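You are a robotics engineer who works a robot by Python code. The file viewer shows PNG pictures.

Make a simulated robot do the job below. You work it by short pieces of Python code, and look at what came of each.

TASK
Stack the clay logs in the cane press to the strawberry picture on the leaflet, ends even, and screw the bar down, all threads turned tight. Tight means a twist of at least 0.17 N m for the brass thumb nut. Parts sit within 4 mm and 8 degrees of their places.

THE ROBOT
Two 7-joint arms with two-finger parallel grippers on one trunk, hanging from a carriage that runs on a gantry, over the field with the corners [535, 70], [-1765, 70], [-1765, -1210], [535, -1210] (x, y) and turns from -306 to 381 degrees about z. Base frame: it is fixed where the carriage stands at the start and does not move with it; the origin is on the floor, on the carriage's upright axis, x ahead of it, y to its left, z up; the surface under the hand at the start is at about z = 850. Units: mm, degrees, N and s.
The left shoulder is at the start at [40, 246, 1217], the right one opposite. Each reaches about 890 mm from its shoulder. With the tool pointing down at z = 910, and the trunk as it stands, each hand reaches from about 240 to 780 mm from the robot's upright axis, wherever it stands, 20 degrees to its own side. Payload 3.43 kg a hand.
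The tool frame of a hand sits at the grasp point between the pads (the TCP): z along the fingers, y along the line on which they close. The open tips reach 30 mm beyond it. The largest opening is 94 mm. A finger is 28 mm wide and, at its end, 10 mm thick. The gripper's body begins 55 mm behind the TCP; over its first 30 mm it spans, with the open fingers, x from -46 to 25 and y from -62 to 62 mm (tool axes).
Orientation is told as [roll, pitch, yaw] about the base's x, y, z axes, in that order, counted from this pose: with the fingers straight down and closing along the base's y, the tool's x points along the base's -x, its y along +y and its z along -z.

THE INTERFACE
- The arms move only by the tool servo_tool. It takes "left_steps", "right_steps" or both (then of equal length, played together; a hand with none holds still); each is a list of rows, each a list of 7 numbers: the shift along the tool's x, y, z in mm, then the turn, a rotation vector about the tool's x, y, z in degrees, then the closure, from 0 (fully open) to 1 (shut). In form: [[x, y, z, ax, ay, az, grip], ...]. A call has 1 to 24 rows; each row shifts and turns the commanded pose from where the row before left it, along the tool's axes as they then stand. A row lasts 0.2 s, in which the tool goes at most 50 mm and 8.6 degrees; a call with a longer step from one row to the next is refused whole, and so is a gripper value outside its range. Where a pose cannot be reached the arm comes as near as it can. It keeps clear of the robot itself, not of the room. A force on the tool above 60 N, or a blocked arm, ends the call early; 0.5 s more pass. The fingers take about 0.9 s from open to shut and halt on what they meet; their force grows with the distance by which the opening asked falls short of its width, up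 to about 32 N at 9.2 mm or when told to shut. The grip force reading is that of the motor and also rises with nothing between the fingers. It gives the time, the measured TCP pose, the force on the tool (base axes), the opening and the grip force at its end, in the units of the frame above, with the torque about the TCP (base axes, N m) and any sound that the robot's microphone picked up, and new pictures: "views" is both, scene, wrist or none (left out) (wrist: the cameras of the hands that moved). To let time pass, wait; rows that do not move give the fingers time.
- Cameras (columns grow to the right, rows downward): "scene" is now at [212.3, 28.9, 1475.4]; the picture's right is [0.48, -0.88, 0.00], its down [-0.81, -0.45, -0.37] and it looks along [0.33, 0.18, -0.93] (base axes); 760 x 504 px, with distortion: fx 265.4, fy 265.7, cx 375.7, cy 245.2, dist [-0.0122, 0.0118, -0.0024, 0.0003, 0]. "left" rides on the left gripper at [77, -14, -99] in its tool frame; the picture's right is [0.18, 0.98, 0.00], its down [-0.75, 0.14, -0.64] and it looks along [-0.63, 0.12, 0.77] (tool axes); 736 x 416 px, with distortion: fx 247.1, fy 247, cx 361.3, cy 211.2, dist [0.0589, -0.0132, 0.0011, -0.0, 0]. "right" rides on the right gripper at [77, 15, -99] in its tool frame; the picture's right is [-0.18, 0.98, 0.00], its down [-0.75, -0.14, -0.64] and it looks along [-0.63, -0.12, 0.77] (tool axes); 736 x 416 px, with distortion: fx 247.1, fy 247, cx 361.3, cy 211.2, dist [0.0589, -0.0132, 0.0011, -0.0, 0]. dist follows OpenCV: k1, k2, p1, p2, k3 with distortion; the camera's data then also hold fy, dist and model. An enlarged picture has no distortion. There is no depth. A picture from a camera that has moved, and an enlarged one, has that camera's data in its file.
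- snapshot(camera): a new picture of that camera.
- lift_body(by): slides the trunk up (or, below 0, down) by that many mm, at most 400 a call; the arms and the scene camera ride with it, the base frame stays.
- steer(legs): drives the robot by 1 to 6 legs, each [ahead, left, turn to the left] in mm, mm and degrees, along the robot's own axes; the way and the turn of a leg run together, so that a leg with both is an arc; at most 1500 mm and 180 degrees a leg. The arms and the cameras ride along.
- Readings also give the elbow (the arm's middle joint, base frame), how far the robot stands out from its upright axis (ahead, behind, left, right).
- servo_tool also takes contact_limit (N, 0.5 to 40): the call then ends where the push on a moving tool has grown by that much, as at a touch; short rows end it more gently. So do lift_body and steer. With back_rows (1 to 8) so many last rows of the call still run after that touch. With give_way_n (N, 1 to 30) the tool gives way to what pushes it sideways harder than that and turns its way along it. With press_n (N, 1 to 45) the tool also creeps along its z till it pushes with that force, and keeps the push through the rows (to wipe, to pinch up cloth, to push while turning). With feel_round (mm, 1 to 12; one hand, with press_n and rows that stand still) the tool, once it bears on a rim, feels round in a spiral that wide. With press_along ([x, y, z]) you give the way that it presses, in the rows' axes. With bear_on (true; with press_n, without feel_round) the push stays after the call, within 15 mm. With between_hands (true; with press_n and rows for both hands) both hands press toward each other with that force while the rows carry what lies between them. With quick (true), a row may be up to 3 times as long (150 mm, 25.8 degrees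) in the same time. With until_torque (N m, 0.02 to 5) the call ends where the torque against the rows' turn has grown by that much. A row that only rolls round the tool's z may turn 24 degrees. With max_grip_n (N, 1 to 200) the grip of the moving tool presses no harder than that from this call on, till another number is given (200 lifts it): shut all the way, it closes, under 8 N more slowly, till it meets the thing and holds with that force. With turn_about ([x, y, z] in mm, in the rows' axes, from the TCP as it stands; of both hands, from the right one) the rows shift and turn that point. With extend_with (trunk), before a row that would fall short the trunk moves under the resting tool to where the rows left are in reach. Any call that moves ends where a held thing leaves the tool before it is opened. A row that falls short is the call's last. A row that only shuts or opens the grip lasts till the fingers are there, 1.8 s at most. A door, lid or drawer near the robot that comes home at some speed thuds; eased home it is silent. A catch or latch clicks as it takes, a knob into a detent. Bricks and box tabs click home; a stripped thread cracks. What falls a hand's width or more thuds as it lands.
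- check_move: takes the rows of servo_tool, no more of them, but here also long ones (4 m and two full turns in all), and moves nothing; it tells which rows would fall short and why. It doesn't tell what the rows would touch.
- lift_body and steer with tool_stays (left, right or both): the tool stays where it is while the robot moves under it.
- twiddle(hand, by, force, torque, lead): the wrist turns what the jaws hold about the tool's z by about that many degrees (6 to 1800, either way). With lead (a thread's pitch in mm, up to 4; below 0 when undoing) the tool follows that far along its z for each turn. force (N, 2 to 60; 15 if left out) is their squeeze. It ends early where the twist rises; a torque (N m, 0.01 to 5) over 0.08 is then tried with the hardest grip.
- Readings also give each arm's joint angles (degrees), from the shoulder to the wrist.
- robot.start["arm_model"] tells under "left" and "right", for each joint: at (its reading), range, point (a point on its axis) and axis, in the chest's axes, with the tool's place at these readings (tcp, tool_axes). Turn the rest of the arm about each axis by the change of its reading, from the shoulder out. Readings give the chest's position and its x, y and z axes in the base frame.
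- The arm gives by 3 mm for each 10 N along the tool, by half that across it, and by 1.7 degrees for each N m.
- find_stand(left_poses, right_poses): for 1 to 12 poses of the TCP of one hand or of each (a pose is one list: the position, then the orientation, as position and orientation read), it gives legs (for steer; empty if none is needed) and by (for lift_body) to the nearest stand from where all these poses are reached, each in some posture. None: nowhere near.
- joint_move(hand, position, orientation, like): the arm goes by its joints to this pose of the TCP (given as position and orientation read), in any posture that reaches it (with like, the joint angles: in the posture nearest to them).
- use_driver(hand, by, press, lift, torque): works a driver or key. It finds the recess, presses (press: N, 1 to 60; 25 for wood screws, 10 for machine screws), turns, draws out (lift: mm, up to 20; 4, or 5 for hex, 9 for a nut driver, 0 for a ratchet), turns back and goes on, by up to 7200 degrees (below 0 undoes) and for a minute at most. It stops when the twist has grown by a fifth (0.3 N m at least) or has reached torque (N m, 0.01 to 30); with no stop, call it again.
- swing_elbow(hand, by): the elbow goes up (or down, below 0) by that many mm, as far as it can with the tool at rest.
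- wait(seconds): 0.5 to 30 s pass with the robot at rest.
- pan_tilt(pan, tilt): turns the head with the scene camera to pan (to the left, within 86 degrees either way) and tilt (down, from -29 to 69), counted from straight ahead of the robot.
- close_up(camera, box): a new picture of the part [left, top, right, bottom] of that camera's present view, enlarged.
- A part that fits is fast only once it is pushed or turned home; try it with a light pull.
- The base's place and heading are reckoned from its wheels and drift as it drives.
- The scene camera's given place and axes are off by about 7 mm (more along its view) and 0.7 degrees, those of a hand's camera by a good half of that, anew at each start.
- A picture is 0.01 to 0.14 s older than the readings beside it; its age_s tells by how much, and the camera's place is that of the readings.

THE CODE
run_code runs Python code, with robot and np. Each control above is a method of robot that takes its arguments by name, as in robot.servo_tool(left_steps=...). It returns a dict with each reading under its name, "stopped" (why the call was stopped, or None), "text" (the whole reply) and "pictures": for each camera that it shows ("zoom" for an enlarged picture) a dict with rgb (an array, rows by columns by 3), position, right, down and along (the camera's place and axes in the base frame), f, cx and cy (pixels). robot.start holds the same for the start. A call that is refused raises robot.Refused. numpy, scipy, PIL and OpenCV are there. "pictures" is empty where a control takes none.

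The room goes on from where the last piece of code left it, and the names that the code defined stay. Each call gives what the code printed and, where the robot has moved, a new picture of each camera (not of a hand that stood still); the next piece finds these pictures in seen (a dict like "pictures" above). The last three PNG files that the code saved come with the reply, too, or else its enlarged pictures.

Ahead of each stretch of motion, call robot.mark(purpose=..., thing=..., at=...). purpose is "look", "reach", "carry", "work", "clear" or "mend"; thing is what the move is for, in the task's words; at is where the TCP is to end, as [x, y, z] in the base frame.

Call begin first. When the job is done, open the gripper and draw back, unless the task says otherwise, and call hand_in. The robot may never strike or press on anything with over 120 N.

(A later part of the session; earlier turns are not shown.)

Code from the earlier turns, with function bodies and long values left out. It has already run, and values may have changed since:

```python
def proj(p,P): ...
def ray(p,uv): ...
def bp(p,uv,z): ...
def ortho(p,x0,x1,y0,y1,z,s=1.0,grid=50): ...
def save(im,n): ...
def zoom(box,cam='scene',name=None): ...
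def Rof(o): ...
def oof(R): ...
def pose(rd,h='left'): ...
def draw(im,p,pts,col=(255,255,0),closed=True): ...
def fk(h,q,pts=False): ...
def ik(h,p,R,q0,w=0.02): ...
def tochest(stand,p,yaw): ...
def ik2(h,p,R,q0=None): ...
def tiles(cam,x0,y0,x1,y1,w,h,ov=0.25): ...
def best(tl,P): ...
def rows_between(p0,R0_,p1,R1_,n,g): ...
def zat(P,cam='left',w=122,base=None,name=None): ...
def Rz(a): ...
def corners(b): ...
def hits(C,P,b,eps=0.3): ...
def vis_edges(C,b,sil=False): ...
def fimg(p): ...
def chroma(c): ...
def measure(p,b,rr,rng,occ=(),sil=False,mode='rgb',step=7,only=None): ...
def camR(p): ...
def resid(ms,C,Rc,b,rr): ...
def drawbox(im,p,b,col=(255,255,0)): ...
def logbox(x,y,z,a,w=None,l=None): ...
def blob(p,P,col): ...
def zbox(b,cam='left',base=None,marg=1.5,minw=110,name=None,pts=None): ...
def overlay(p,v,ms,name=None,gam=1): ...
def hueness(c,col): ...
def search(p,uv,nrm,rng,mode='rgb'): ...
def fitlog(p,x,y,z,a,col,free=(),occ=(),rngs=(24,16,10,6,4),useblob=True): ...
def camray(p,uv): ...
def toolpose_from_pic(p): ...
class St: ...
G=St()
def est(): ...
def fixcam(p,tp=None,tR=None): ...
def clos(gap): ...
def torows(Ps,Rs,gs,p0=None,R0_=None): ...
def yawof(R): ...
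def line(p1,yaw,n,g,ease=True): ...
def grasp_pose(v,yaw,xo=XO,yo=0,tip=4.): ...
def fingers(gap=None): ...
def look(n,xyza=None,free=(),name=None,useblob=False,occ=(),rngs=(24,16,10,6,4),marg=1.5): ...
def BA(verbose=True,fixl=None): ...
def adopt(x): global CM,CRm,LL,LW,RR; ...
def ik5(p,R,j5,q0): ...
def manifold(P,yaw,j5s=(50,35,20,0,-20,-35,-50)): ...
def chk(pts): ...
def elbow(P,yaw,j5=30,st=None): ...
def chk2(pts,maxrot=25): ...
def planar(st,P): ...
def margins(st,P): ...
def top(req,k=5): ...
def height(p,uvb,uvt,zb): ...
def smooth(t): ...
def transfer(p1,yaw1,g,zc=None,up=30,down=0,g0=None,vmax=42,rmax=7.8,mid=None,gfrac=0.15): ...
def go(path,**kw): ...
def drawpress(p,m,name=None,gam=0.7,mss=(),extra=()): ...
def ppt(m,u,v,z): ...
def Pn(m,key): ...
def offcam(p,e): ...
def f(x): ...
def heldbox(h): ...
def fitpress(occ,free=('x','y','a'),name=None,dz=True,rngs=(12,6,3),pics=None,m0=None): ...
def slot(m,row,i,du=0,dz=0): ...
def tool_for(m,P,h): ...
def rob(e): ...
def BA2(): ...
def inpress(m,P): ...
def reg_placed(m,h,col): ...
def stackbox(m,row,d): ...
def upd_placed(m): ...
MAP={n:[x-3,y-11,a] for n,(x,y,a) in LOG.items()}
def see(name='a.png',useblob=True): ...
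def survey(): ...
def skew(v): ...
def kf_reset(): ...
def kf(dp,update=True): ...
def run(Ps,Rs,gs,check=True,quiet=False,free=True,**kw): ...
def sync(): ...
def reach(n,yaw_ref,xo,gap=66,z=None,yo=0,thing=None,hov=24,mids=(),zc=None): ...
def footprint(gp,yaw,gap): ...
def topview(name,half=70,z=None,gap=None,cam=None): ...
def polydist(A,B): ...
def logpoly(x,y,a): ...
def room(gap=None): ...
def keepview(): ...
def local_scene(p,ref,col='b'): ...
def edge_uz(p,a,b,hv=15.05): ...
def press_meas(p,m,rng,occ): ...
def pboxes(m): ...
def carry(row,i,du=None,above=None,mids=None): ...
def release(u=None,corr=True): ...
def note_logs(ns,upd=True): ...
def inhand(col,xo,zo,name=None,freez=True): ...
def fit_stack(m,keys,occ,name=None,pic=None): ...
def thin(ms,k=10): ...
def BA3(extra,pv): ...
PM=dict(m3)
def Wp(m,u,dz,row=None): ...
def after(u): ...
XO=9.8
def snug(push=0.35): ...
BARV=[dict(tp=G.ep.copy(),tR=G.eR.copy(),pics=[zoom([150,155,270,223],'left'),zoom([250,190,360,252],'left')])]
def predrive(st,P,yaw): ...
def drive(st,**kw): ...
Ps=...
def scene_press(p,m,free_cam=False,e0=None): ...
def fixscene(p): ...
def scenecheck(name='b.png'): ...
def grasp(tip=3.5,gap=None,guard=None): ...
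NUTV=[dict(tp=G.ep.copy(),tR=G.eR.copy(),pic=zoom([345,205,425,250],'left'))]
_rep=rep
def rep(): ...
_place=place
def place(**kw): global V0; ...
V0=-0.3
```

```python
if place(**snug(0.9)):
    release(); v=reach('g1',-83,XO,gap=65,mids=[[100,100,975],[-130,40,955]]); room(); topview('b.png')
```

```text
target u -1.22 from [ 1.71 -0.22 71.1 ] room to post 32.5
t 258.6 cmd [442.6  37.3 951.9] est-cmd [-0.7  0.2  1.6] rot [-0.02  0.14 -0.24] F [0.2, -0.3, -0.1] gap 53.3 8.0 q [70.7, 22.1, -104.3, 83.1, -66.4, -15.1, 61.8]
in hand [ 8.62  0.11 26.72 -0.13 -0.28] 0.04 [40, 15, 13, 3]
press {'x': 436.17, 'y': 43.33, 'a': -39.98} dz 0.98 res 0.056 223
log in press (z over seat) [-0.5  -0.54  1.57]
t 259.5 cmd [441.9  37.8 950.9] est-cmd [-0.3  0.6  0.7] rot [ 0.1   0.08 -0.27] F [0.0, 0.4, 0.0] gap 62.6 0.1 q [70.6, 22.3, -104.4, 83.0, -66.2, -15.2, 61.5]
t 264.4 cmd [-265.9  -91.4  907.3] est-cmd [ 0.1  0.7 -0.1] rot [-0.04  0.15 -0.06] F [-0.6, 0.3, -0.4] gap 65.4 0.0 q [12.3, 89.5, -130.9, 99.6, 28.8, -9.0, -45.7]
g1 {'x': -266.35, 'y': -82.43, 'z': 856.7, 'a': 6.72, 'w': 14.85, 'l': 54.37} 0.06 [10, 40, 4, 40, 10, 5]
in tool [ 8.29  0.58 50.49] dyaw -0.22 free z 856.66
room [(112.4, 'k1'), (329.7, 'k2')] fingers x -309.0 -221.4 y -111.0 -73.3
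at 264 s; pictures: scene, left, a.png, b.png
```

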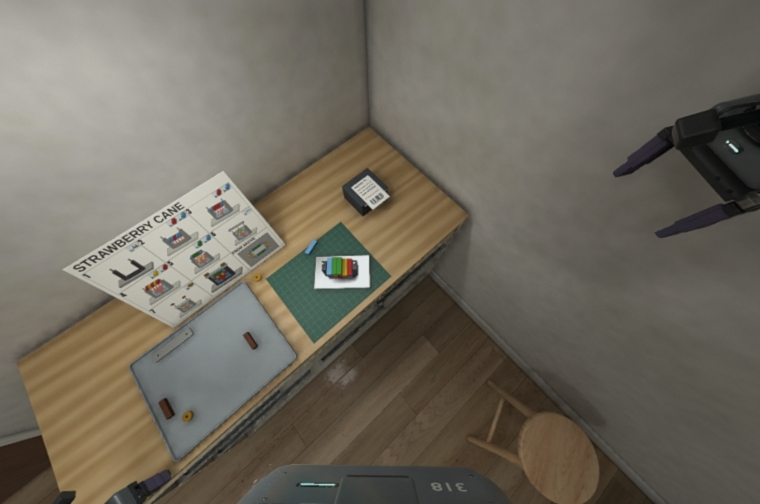

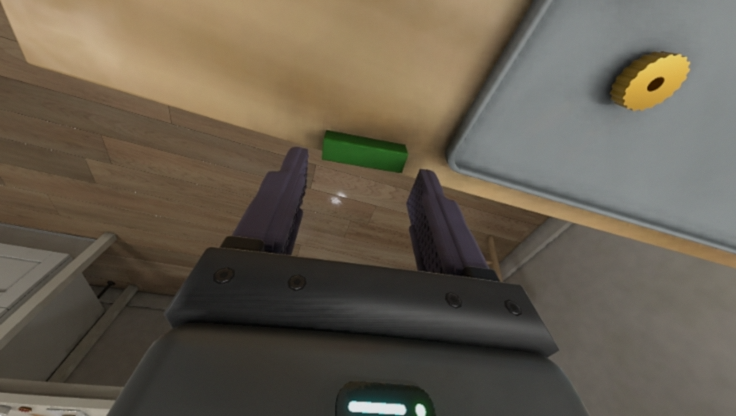

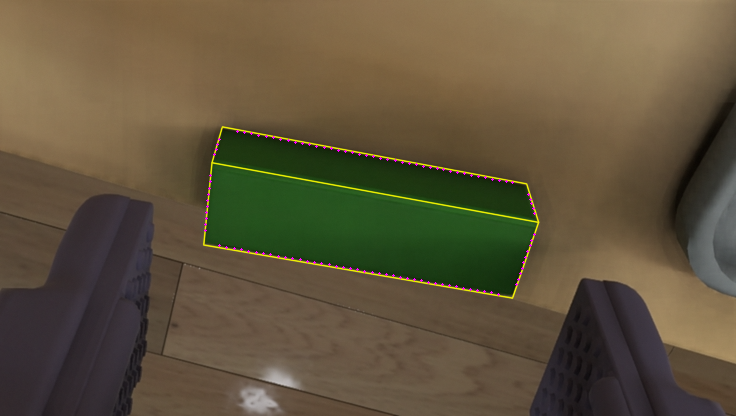

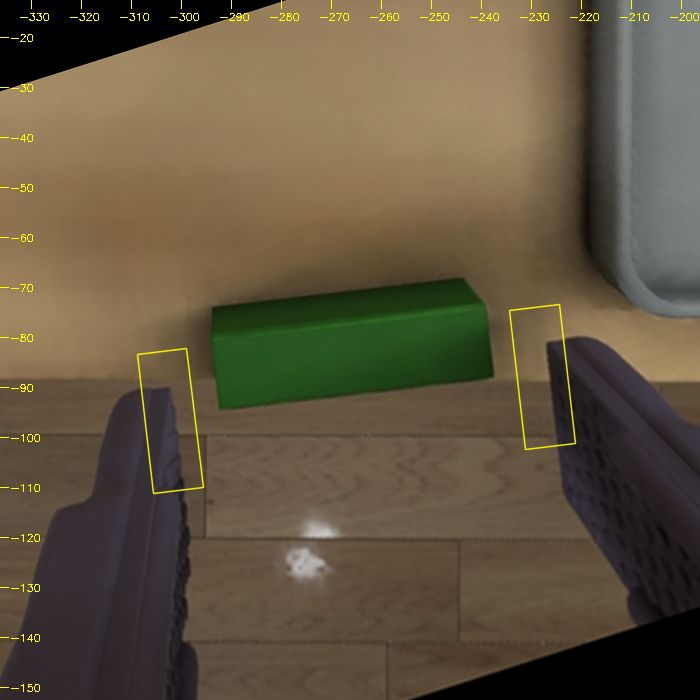

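```python
NUTV.append(dict(tp=G.ep.copy(),tR=G.eR.copy(),pic=zoom([590,45,715,116],'left')))
if grasp(): carry(3,3,mids=[[-130,40,955],[100,100,978]]); keepview()
```

```text
t 266.5 cmd [-265.3  -92.5  882.8] est-cmd [ 0.   0.  -0.9] rot [-0.11  0.01 -0.21] F [0.4, 0.7, 0.2] gap 53.3 8.3 q [11.1, 84.7, -130.9, 95.3, 30.0, -9.8, -43.3]
in hand [10.06  0.06 25.76 -0.19 -0.05] 0.07 [40, 12, 12, 8, 40, 8]
t 271.4 cmd [457.5  24.1 969.4] est-cmd [-0.2 -2.  -0.5] rot [ 0.32  0.02 -0.4 ] F [-0.1, 0.9, -0.2] gap 53.5 8.2 q [70.8, 19.9, -102.0, 83.2, -69.4, -16.0, 63.8]
in hand [ 9.9   0.04 25.77 -0.21 -0.08] 0.077 [40, 15, 15, 8, 40, 8]
press {'x': 436.36, 'y': 42.32, 'a': -40.18} dz 0.21 res 0.033 218
  log (3, 0) b u,v,a [-31.12  -0.86   0.17] was [-30.3  -0.9  -0. ] [40] [17, 2, 17, 4]
  log (3, 1) g u,v,a [-15.17  -0.48   0.  ] was [-15.17  -0.36   0.16] [] [15, 14]
  log (3, 2) g u,v,a [-0.34 -0.76 -0.26] was [-1.22 -0.54  0.  ] [40] [13, 2, 12]
held log in press [19.01 -1.69 70.28] yaw err -0.27
at 271 s; pictures: scene, left, h.png, a.png, b.png
```

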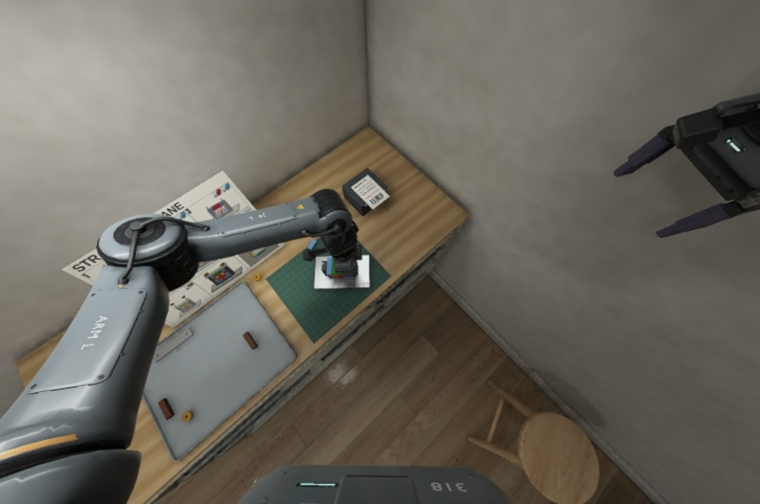

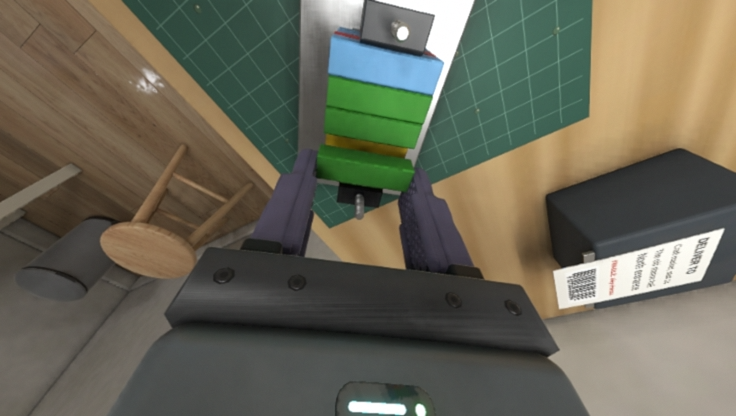

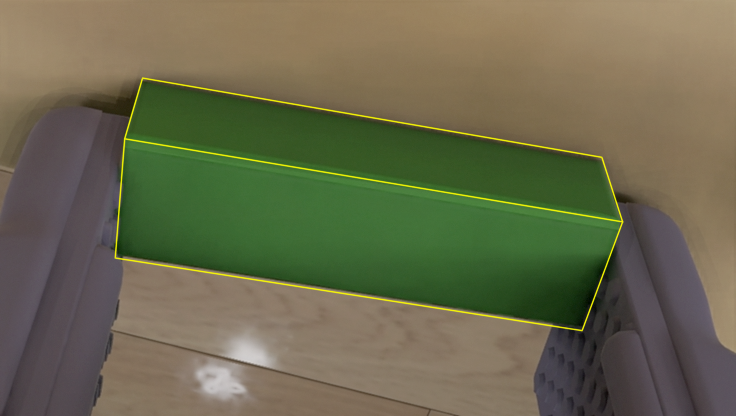

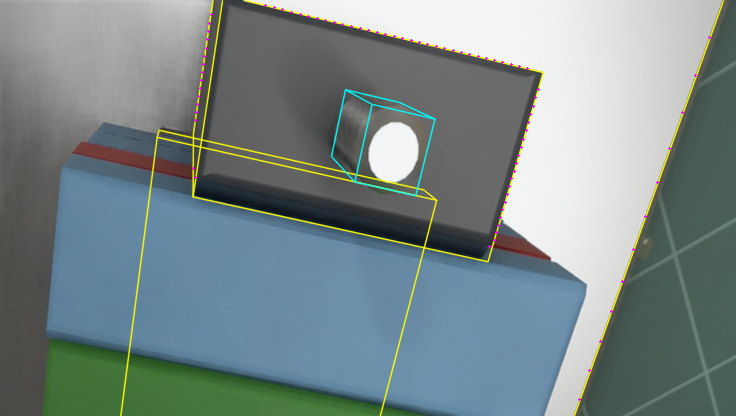

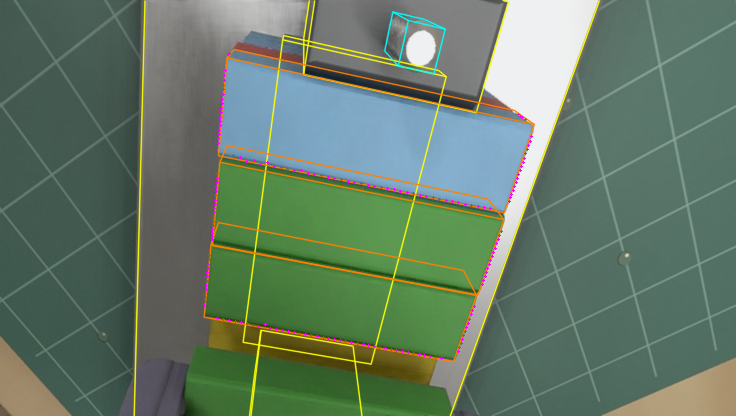

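```python
V0=-0.5
if place(**snug(0.8)):
    release(); MAP['b8']=[417,181,20]; v=reach('b8',-70,XO,gap=64); room(); topview('b.png')
```

```text
target u 13.71 from [19.01 -1.43 70.28] room to post 17.57
t 272.6 cmd [453.6  26.9 951.8] est-cmd [0.6 0.4 0.7] rot [ 0.23 -0.06 -0.07] F [1.5, -2.0, 0.0] gap 53.5 8.8 q [69.3, 20.0, -102.6, 81.2, -67.4, -16.5, 62.1]
in hand [ 9.95  0.02 25.77 -0.08  0.13] 0.033 [40, 14, 14, 5]
press {'x': 436.44, 'y': 43.34, 'a': -39.97} dz -0.05 res 0.073 227
log in press (z over seat) [13.94 -0.51  1.56]
t 273.9 cmd [453.6  26.9 950.4] est-cmd [ 0.5  0.1 -0.4] rot [ 0.18 -0.08 -0.08] F [-0.1, 0.8, -0.8] gap 62.5 0.1 q [69.1, 20.0, -102.7, 81.0, -67.2, -16.5, 61.9]
t 276.2 cmd [420.4 171.8 907.5] est-cmd [0.4 0.5 0.4] rot [-0.02 -0.29 -0.12] F [-0.2, 0.6, 0.4] gap 64.4 0.1 q [70.0, 22.1, -110.7, 57.6, -56.3, -1.4, 10.3]
b8 {'x': 410.91, 'y': 181.48, 'z': 856.9, 'a': 20.78, 'w': 14.85, 'l': 54.37} 0.158 [9, 25, 4, 40, 10, 5]
in tool [12.06 -6.38 50.92] dyaw 0.9 free z 857.3
room [(280.4, 'k2'), (549.1, 'k1')] fingers x 370.2 458.6 y 144.3 200.3
at 276 s; pictures: scene, left, a.png, b.png
```

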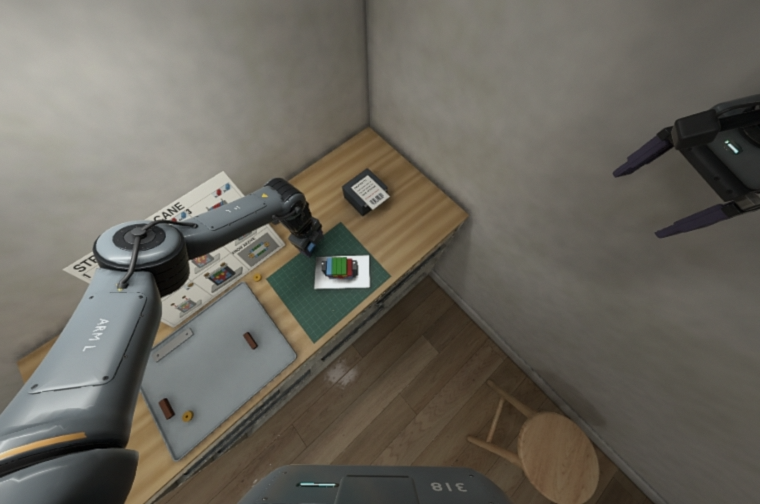

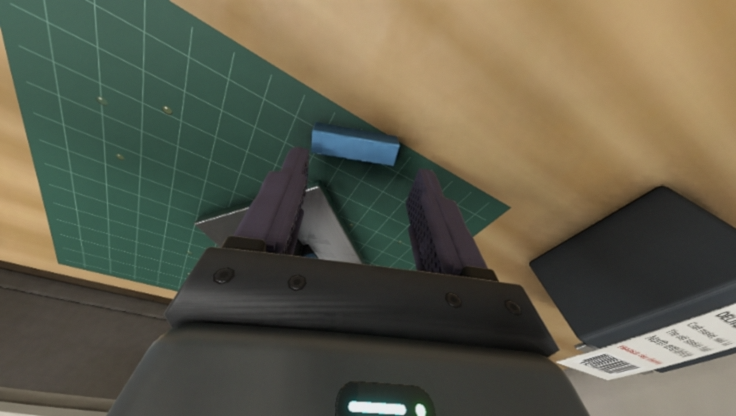

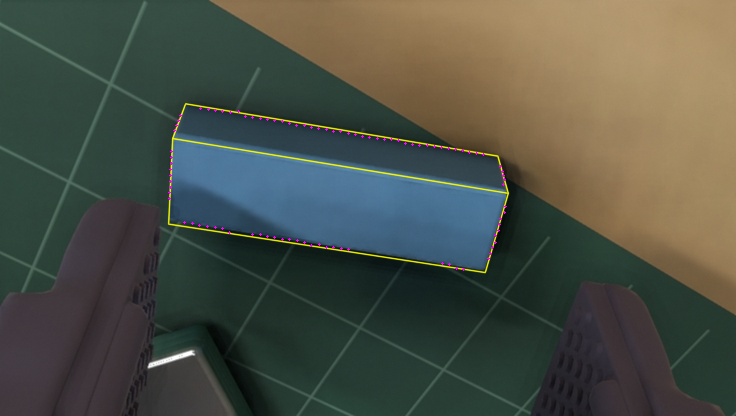

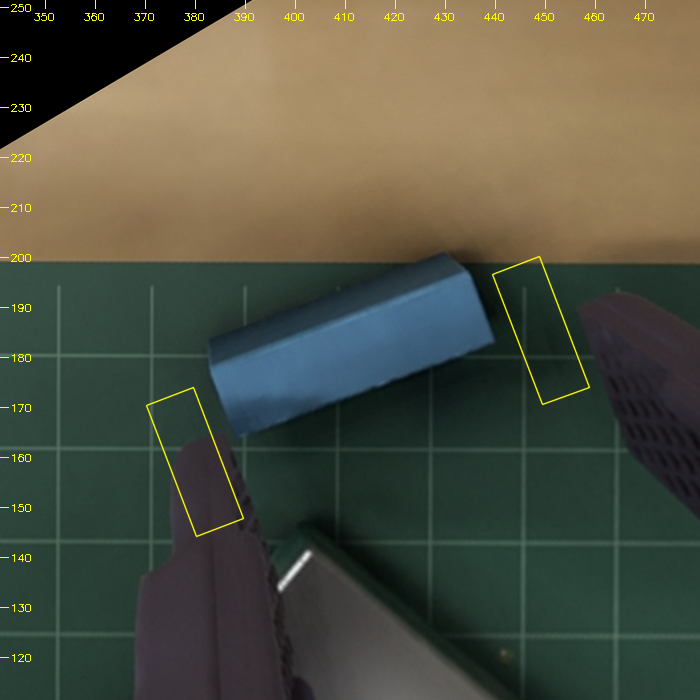

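```python
if grasp(): carry(3,4); keepview()
```

```text
t 278.4 cmd [414.1 172.  882.9] est-cmd [ 0.7  0.4 -0.2] rot [-0.05 -0.25  0.04] F [0.2, -0.1, -0.3] gap 53.4 9.0 q [67.2, 20.8, -111.1, 53.7, -54.0, -1.0, 9.3]
in hand [10.44 -0.04 25.82 -0.01 -0.04] 0.078 [6, 9, 9, 8, 39, 8]
t 280.5 cmd [464.3  18.4 971.9] est-cmd [-0.6 -0.4  2. ] rot [-0.05 -0.03 -0.19] F [0.1, 0.2, 0.1] gap 53.4 9.1 q [70.7, 18.9, -101.4, 82.3, -69.9, -15.7, 64.1]
in hand [10.63  0.03 25.82  0.27  0.  ] 0.079 [40, 14, 14, 8, 40, 8]
press {'x': 435.4, 'y': 42.06, 'a': -40.41} dz 1.29 res 0.08 136
  log (3, 0) b u,v,a [-30.52  -0.6    0.75] was [-31.12  -0.86   0.17] [40] [14, 14, 3]
  log (3, 1) g u,v,a [-15.61  -0.12   0.39] was [-15.17  -0.48   0.  ] [40] [12, 12]
  log (3, 2) g u,v,a [-0.34 -0.14  0.  ] was [-0.34 -0.76 -0.26] [] [11, 10]
  log (3, 3) g u,v,a [14.64 -0.09 -0.04] was [13.94 -0.51  0.  ] [27] [9, 9]
held log in press [26.63  0.03 74.18] yaw err 0.17
at 280 s; pictures: scene, left, h.png, a.png, b.png
```

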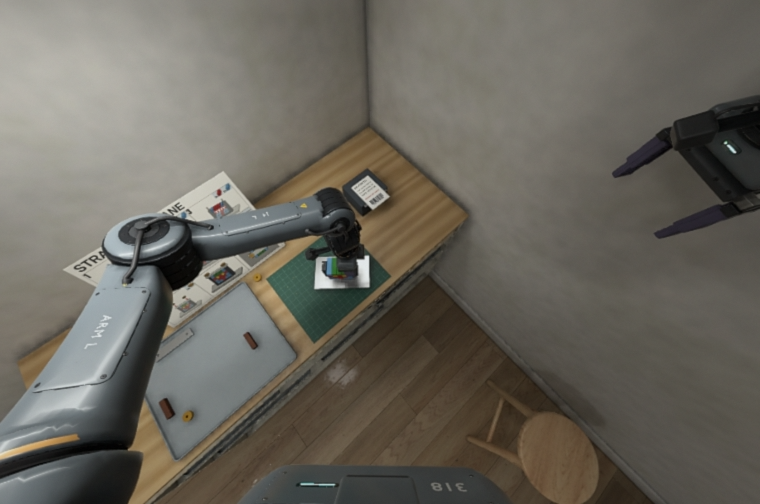

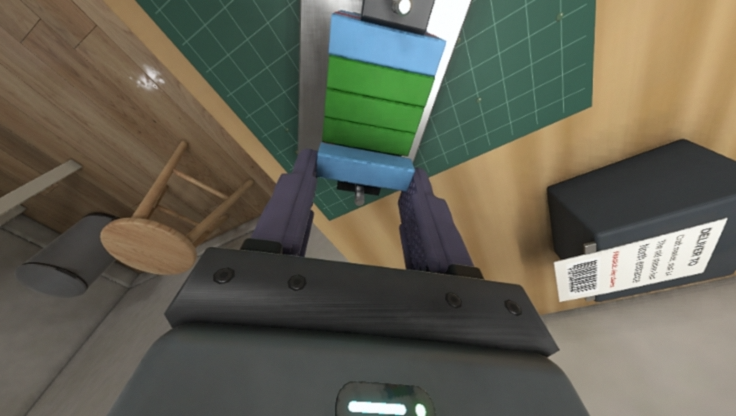

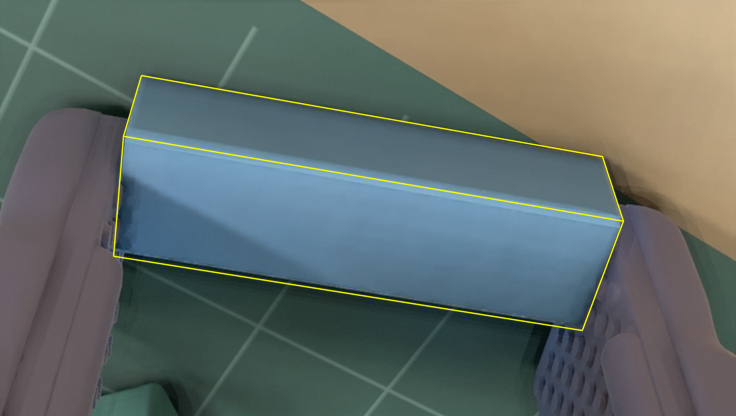

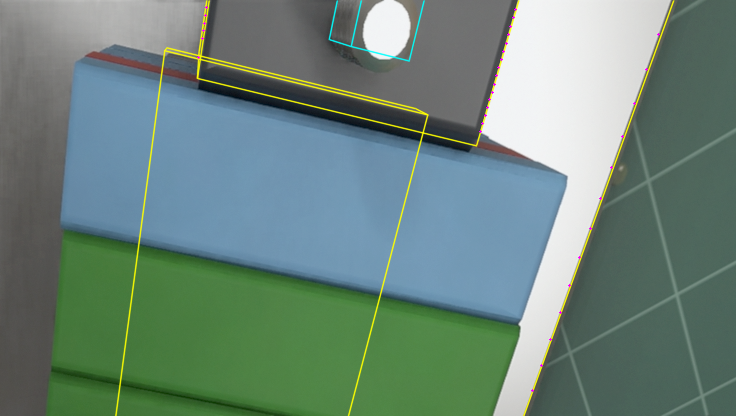

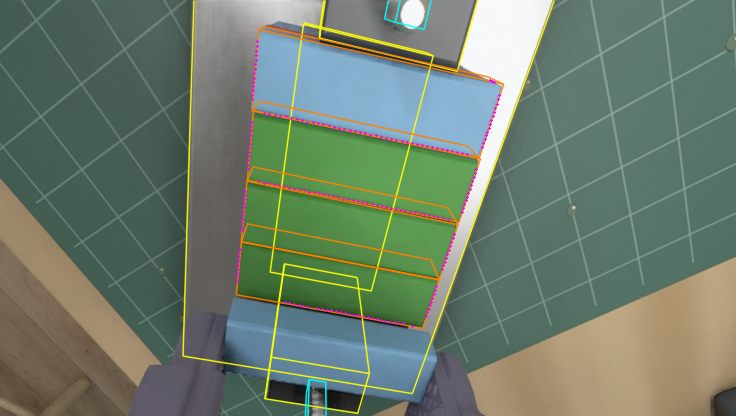

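```python
m=G.m; P=ppt(m,30.5,0,0); m['a']=-40.1; Q=ppt(m,30.5,0,0); m['x']+=P[0]-Q[0]; m['y']+=P[1]-Q[1]
V0=-0.1
ok=place(u=30.4,extra=0.5); print(ok)
zbox(heldbox(G.h),base=fixcam(G.base),marg=1.8,name='b.png');
```

```text
target u 30.4 from [26.63  0.33 74.18] room to post 0.88
t 281.9 cmd [466.6  15.2 951.3] est-cmd [-0.1  1.7 -0.4] rot [ 0.03 -0.01  0.13] F [-0.4, 0.8, 2.3] gap 53.4 9.4 q [68.7, 17.3, -102.2, 78.9, -67.7, -16.4, 62.5]
in hand [10.67  0.09 25.82  0.21 -0.07] 0.1 [40, 13, 14, 3, 1]
press {'x': 435.39, 'y': 43.95, 'a': -40.18} dz -1.04 res 0.069 145
log in press (z over seat) [30.52 -0.39 -0.24]
True
at 282 s; pictures: scene, left, a.png, b.png
```

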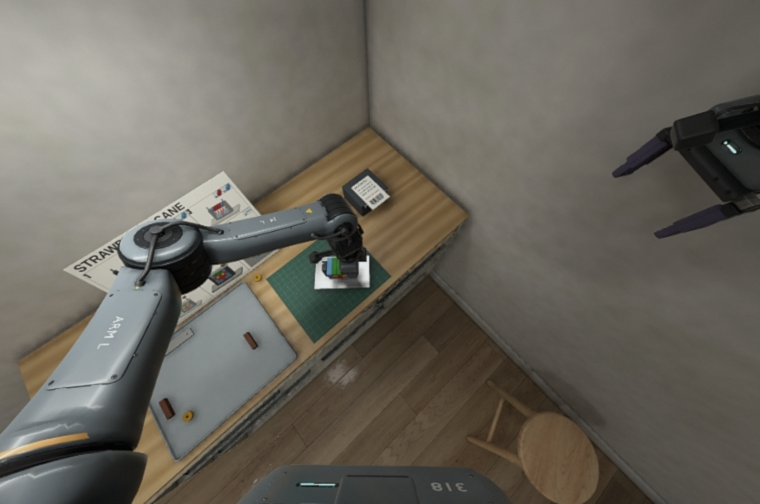

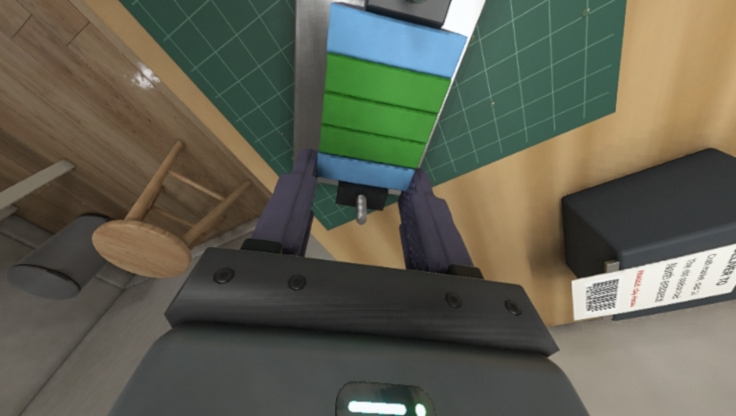

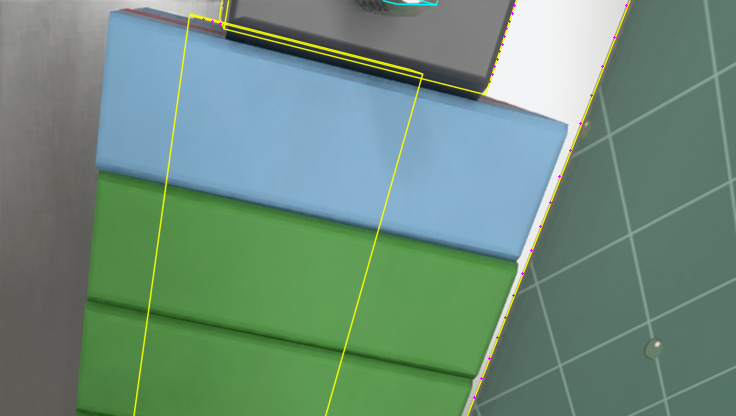

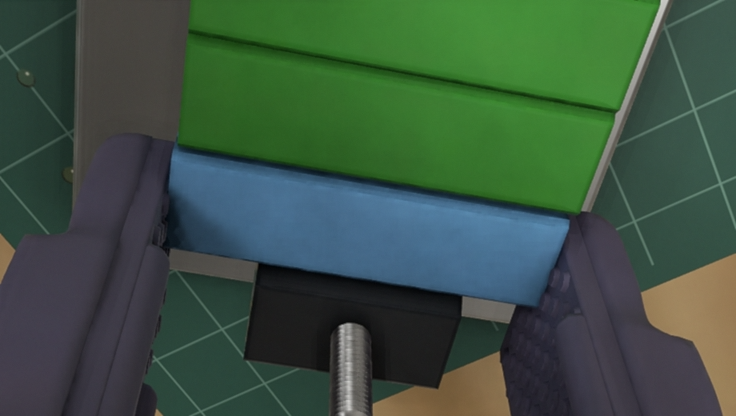

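```python
BR=dict(x=-87.,y=203.,a=0.,z0=854.3,l=122.,w=26.,t=8.)
def barbox(b): return (np.array([b['x'],b['y'],b['z0']+b['t']/2]),Rz(b['a']),np.array([b['l']/2,b['w']/2,b['t']/2]))
ps=[fixcam(p,vw['tp'],vw['tR']) for vw in BARV for p in vw['pics']]
ims=[]
for p in ps:
    im=(255*(p['rgb']/255.)**0.8).astype(np.uint8); drawbox(im,p,barbox(BR)); ims.append(im)
save(np.vstack([np.hstack(ims[:2]),np.hstack(ims[2:])]),'a.png')
save(np.hstack([(255*(v_['pic']['rgb']/255.)**0.8).astype(np.uint8) for v_ in NUTV]),'b.png')
```

```text
at 282 s; pictures: a.png, b.png
```

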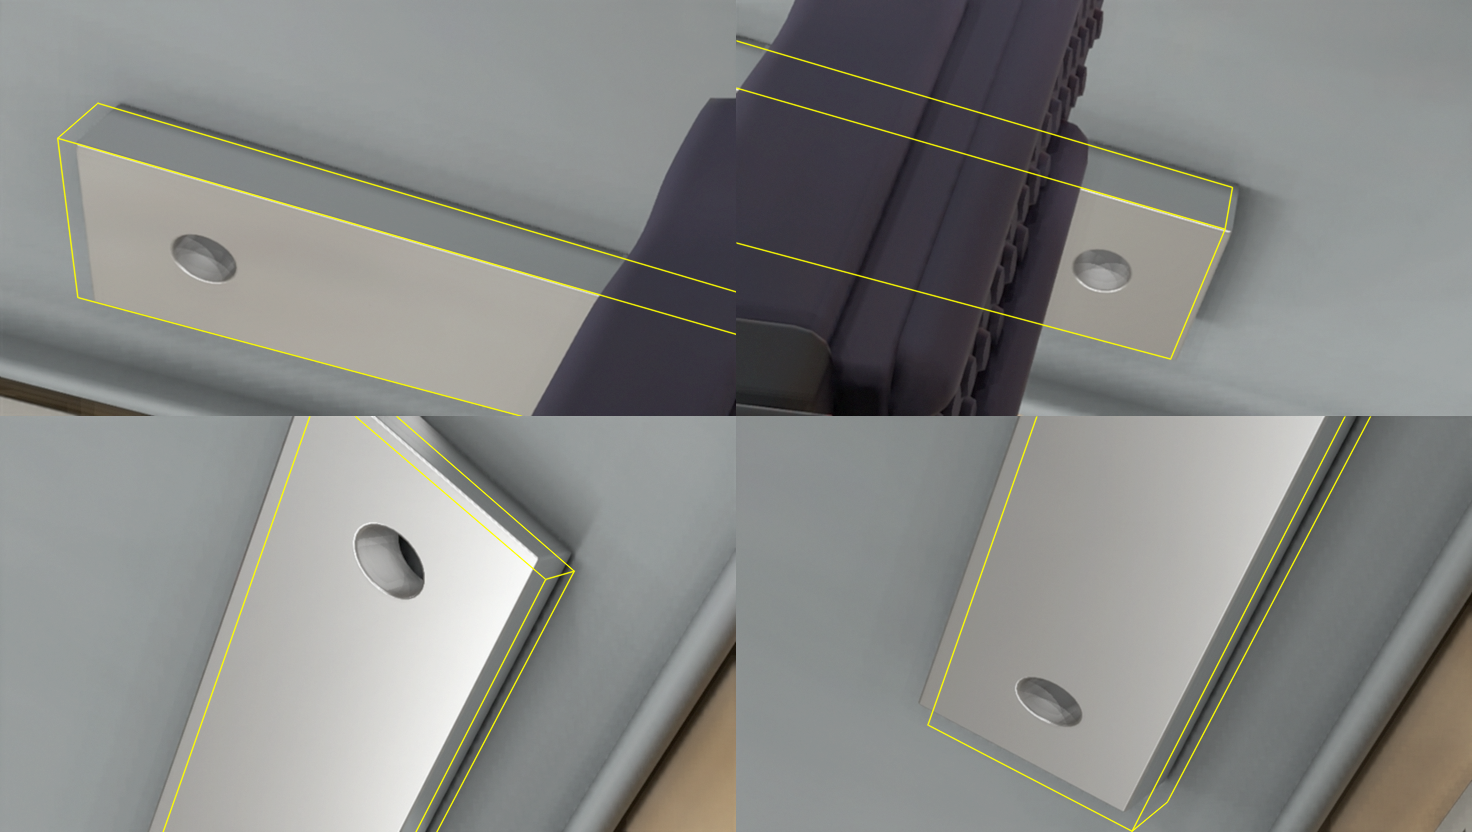

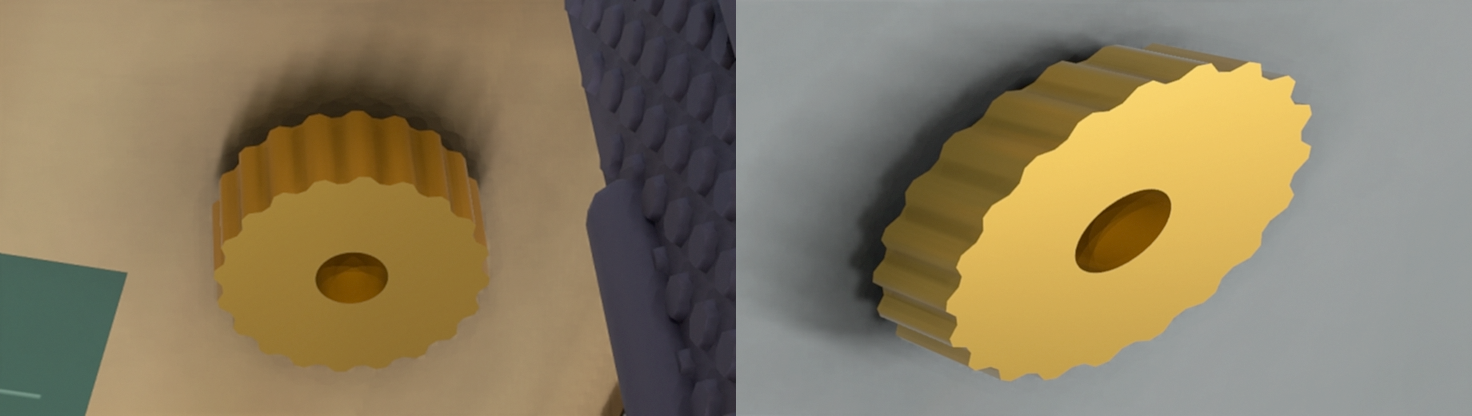

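```python
import inspect
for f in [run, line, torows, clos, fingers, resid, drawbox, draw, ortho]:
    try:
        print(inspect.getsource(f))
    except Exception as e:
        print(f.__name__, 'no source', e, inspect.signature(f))
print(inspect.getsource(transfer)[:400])
p=robot.snapshot(camera='scene')['pictures']['scene']; save(p['rgb'],'a.png')
save(BARV['pics'][0]['rgb'],'b.png') if isinstance(BARV,dict) and 'pics' in BARV else print(type(BARV), BARV.keys() if isinstance(BARV,dict) else len(BARV))
print(type(NUTV), NUTV.keys() if isinstance(NUTV,dict) else len(NUTV))
```

```text
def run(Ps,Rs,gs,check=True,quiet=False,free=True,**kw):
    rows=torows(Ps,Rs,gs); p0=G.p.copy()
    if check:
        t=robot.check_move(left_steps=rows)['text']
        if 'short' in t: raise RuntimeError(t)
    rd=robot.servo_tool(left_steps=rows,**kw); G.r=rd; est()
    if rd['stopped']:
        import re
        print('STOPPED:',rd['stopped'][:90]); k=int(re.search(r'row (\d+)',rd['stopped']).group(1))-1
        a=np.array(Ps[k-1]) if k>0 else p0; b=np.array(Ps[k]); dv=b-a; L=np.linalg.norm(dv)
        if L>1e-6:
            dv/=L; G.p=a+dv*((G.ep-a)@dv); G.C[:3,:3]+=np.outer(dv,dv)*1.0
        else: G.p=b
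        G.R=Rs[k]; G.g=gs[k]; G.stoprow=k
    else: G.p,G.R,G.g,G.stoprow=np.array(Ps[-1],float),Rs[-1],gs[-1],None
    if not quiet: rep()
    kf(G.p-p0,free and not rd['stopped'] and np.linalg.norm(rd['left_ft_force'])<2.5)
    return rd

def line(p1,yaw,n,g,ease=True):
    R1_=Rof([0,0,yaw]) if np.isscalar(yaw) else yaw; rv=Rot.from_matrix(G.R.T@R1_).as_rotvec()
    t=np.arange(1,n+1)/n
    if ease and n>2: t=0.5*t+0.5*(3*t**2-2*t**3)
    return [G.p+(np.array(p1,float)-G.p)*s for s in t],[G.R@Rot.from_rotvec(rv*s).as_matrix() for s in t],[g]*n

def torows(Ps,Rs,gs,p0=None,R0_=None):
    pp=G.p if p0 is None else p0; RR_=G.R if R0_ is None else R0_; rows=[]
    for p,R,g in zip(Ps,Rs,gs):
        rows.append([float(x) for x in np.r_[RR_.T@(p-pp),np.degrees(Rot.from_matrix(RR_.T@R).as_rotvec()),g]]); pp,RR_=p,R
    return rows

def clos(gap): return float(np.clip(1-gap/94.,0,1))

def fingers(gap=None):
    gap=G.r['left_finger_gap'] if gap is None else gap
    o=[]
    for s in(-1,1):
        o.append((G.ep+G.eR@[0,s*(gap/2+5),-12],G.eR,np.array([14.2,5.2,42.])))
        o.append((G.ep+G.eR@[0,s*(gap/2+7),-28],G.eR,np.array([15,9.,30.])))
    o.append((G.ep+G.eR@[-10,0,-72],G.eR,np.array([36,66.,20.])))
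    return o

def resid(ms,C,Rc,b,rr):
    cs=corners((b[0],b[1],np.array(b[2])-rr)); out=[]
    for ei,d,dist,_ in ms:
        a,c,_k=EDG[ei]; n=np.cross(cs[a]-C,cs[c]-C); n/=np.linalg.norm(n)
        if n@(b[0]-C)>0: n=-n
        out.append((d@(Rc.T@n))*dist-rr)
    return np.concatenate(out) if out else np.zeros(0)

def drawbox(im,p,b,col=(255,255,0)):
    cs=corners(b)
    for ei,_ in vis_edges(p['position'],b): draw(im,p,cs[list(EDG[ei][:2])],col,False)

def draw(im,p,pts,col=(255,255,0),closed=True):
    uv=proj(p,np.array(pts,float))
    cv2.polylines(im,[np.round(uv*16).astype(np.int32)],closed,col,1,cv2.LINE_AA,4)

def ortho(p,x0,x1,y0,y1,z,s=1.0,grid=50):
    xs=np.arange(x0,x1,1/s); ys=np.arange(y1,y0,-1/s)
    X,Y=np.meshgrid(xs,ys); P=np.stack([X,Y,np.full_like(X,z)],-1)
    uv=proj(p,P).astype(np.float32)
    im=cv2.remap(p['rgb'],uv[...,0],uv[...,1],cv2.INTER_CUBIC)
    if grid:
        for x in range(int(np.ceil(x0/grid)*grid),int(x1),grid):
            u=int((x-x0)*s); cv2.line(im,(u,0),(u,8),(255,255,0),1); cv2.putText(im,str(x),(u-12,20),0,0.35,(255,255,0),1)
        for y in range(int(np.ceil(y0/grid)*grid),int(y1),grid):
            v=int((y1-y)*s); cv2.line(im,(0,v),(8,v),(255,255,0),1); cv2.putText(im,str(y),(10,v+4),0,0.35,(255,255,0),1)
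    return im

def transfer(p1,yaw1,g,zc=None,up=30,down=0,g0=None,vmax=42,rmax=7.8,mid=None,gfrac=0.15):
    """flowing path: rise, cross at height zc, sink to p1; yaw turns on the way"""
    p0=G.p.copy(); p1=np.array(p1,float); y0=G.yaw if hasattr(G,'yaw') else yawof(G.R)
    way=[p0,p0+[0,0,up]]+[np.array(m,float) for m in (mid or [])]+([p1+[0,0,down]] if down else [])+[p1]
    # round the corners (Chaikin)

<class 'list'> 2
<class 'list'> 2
at 282 s; pictures: a.png
```

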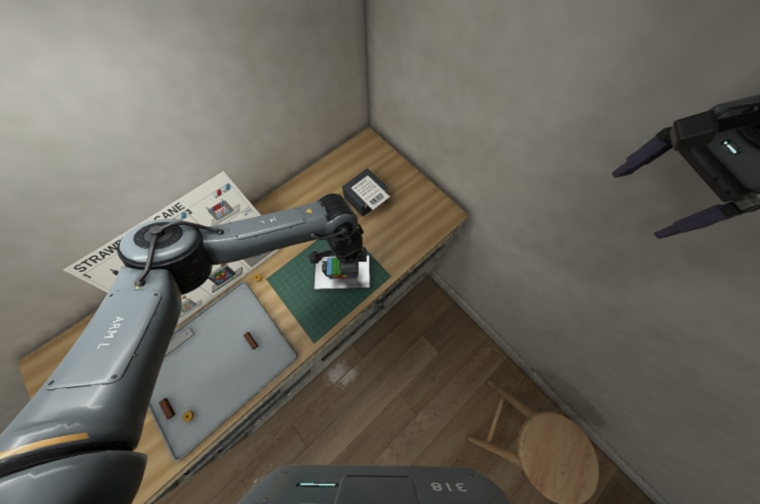

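```python
release(corr=False)
print(G.r['left_finger_gap'])
base=fixcam(G.base)
B=pboxes(PM)
pA0=fixcam(zbox(B['sA'],base=base,marg=2.0,minw=110)); pB0=fixcam(zbox(B['sB'],base=base,marg=2.0,minw=110))
im=pA0['rgb'].copy(); drawbox(im,pA0,B['sA']); drawbox(im,pA0,B['A']); save(im,'a.png')
im=pB0['rgb'].copy(); drawbox(im,pB0,B['sB']); drawbox(im,pB0,B['B']); save(im,'b.png')
```

```text
t 282.6 cmd [466.5  15.7 951.2] est-cmd [ 0.1  0.2 -0.9] rot [-0.06 -0.01  0.13] F [0.2, 0.1, 0.4] gap 62.3 0.1 q [68.6, 17.4, -102.3, 78.8, -67.6, -16.4, 62.4]
62.3
at 283 s; pictures: scene, left, a.png, b.png
```

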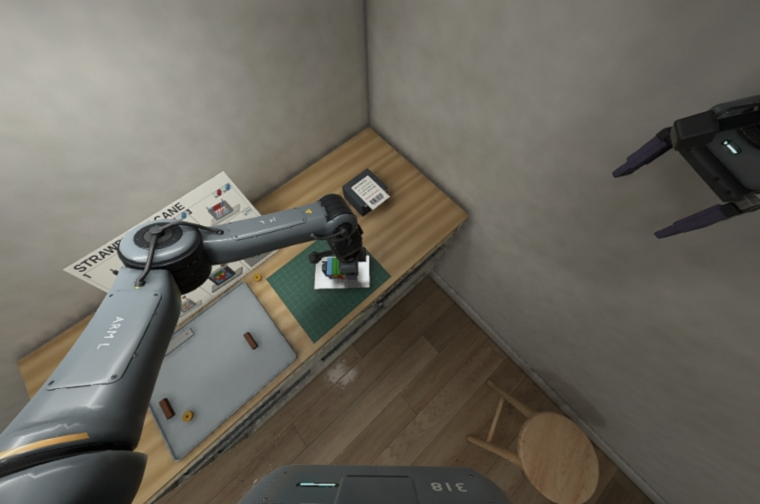

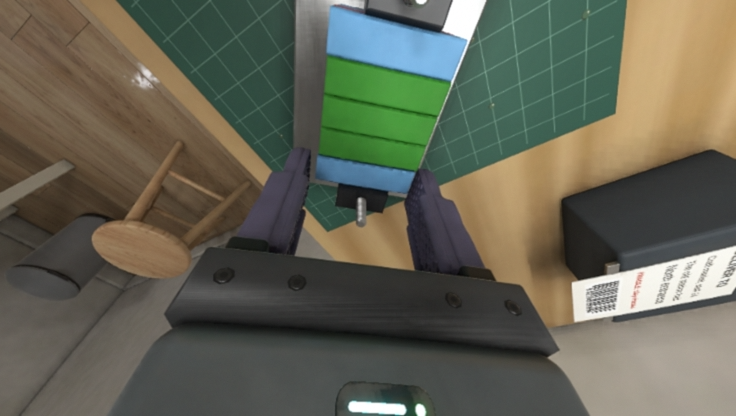

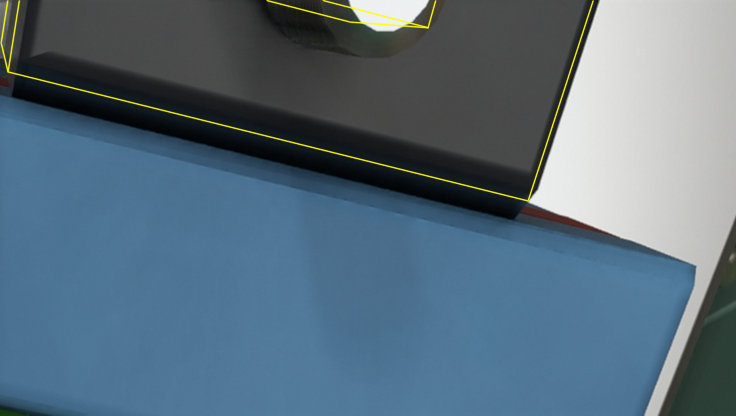

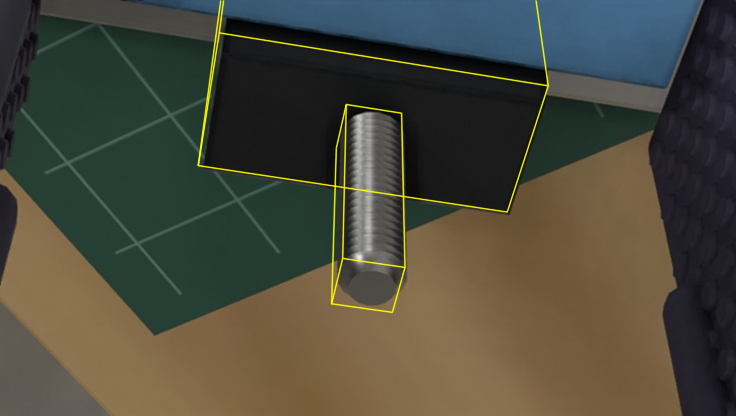

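```python
occ=[b for b in fingers()]
m_a,pics_a,_=fitpress(fingers()+[stackbox(PM)] if 'stackbox' in globals() else fingers(),rngs=(6,3,2))
STUDV=[dict(p=pB0,which='B',m=m_a,tp=G.ep.copy(),tR=G.eR.copy())]
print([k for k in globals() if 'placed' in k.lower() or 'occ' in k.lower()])
P1=ppt(PM,5,0,1008)
robot.mark(purpose="clear",thing="blue clay log",at=[float(a) for a in P1])
Ps=[G.p+[0,0,8],G.p+[0,0,24],np.r_[0.8*G.p[:2]+0.2*P1[:2],993],np.r_[0.3*G.p[:2]+0.7*P1[:2],1004],P1]
run(Ps,[G.R]*5,[clos(62)]*5)
base=fixcam(G.base); B=pboxes(PM)
pA1=fixcam(zbox(B['sA'],base=base,marg=2.0,minw=110)); pB1=fixcam(zbox(B['sB'],base=base,marg=2.0,minw=110))
im=pA1['rgb'].copy(); drawbox(im,pA1,B['sA']); drawbox(im,pA1,B['A']); save(im,'a.png')
im=pB1['rgb'].copy(); drawbox(im,pB1,B['sB']); drawbox(im,pB1,B['B']); save(im,'b.png')
pS=zbox(None,base=base,pts=np.r_[corners(B['A']),corners(B['B']),corners(B['sB']),corners(B['sA'])],marg=1.1,name='c.png')
```

```text
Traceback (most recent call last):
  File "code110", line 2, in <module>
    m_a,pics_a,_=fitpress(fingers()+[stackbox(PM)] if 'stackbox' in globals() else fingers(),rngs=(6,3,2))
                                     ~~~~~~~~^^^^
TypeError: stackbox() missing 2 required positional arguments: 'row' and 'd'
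at 283 s; pictures: none, as the robot has not moved
```

```python
m_a,pics_a,_=fitpress(fingers(),rngs=(6,3,2))
STUDV=[dict(p=pB0,which='B',m=m_a,tp=G.ep.copy(),tR=G.eR.copy())]
P1=ppt(PM,5,0,1008)
robot.mark(purpose="clear",thing="blue clay log",at=[float(a) for a in P1])
Ps=[G.p+[0,0,8],G.p+[0,0,24],np.r_[0.8*G.p[:2]+0.2*P1[:2],993],np.r_[0.3*G.p[:2]+0.7*P1[:2],1004],P1]
run(Ps,[G.R]*5,[clos(62)]*5)
base=fixcam(G.base); B=pboxes(PM)
pA1=fixcam(zbox(B['sA'],base=base,marg=2.0,minw=110)); pB1=fixcam(zbox(B['sB'],base=base,marg=2.0,minw=110))
im=pA1['rgb'].copy(); drawbox(im,pA1,B['sA']); drawbox(im,pA1,B['A']); save(im,'a.png')
im=pB1['rgb'].copy(); drawbox(im,pB1,B['sB']); drawbox(im,pB1,B['B']); save(im,'b.png')
pS=zbox(None,base=base,pts=np.r_[corners(B['A']),corners(B['B']),corners(B['sB']),corners(B['sA'])],marg=1.1,name='c.png')
```

```text
press {'x': 436.01, 'y': 42.46, 'a': -40.07} dz 1.41 res 0.046 85
t 284.1 cmd [ 439.9   39.3 1008. ] est-cmd [-0.   0.5 -0.8] rot [ 0.04 -0.05  0.14] F [-0.1, 0.3, -0.3] gap 62.3 0.0 q [75.3, 25.0, -101.8, 90.4, -72.0, -13.4, 66.7]
at 284 s; pictures: scene, left, a.png, b.png, c.png
```

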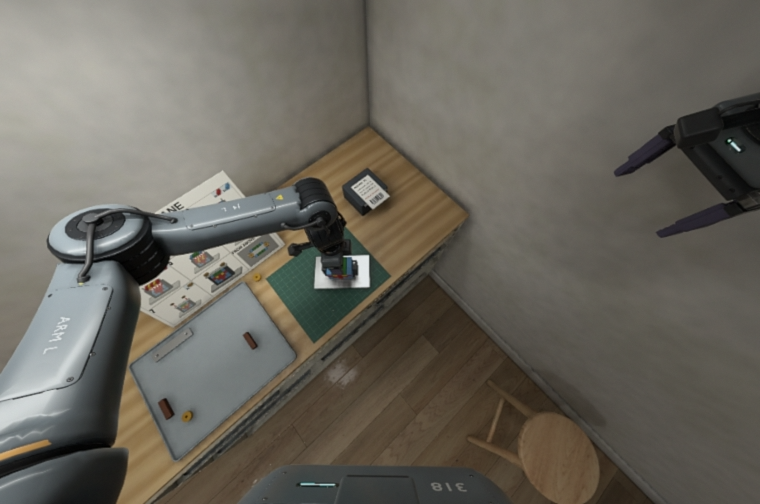

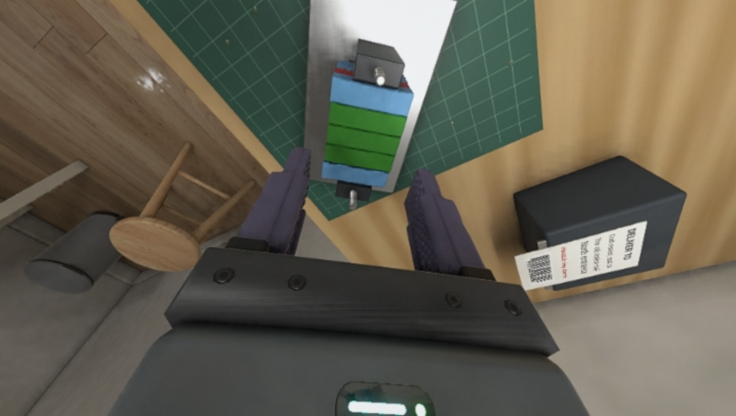

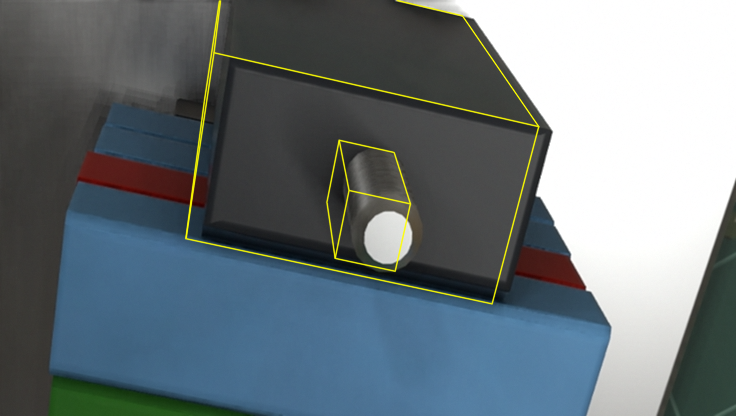

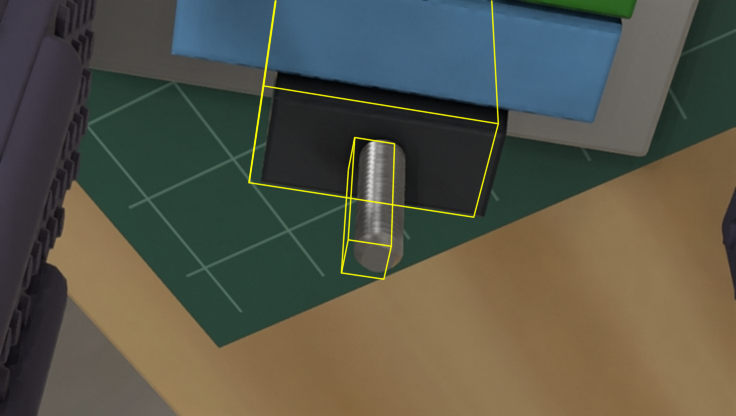

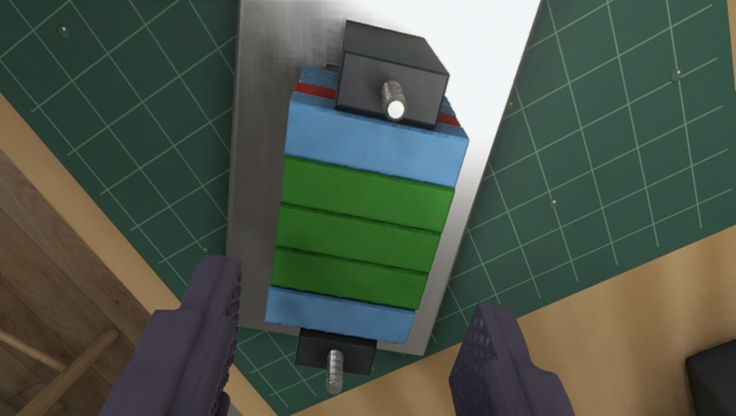

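```python
m_b,pics_b,_=fitpress(fingers(),rngs=(14,8,4,2),name=['a.png','b.png'])
STUDV.append(dict(pA=pA1,pB=pB1,m=m_b,tp=G.ep.copy(),tR=G.eR.copy()))
def pray(p,uv,m):
    C=inpress(m,p['position']); d=inpress(m,p['position']+ray(p,np.array([uv],float))[0])-C
    return C,d
for nm,p,uv,m in[('A1',pA1,(388,237),m_b),('B1',pB1,(376,256),m_b),('B0',pB0,(371,285),m_a)]:
    C,d=pray(p,uv,m)
    for z in(80,82,84,86): print(nm,z,np.round(C+d*(z-C[2])/d[2],2),end=' | ')
    print()
p=zoom([130,225,300,337],'scene','c.png')
```

```text
press {'x': 437.07, 'y': 43.61, 'a': -39.98} dz -0.28 res 0.058 221
A1 80 [-46.11   0.35  80.  ] | A1 82 [-46.51   0.13  82.  ] | A1 84 [-46.91  -0.09  84.  ] | A1 86 [-47.31  -0.32  86.  ] | 
B1 80 [48.63 -0.06 80.  ] | B1 82 [47.03 -0.28 82.  ] | B1 84 [45.42 -0.5  84.  ] | B1 86 [43.82 -0.72 86.  ] | 
B0 80 [48.13  0.63 80.  ] | B0 82 [46.3   0.28 82.  ] | B0 84 [44.48 -0.07 84.  ] | B0 86 [42.66 -0.42 86.  ] |
at 284 s; pictures: a.png, b.png, c.png
```

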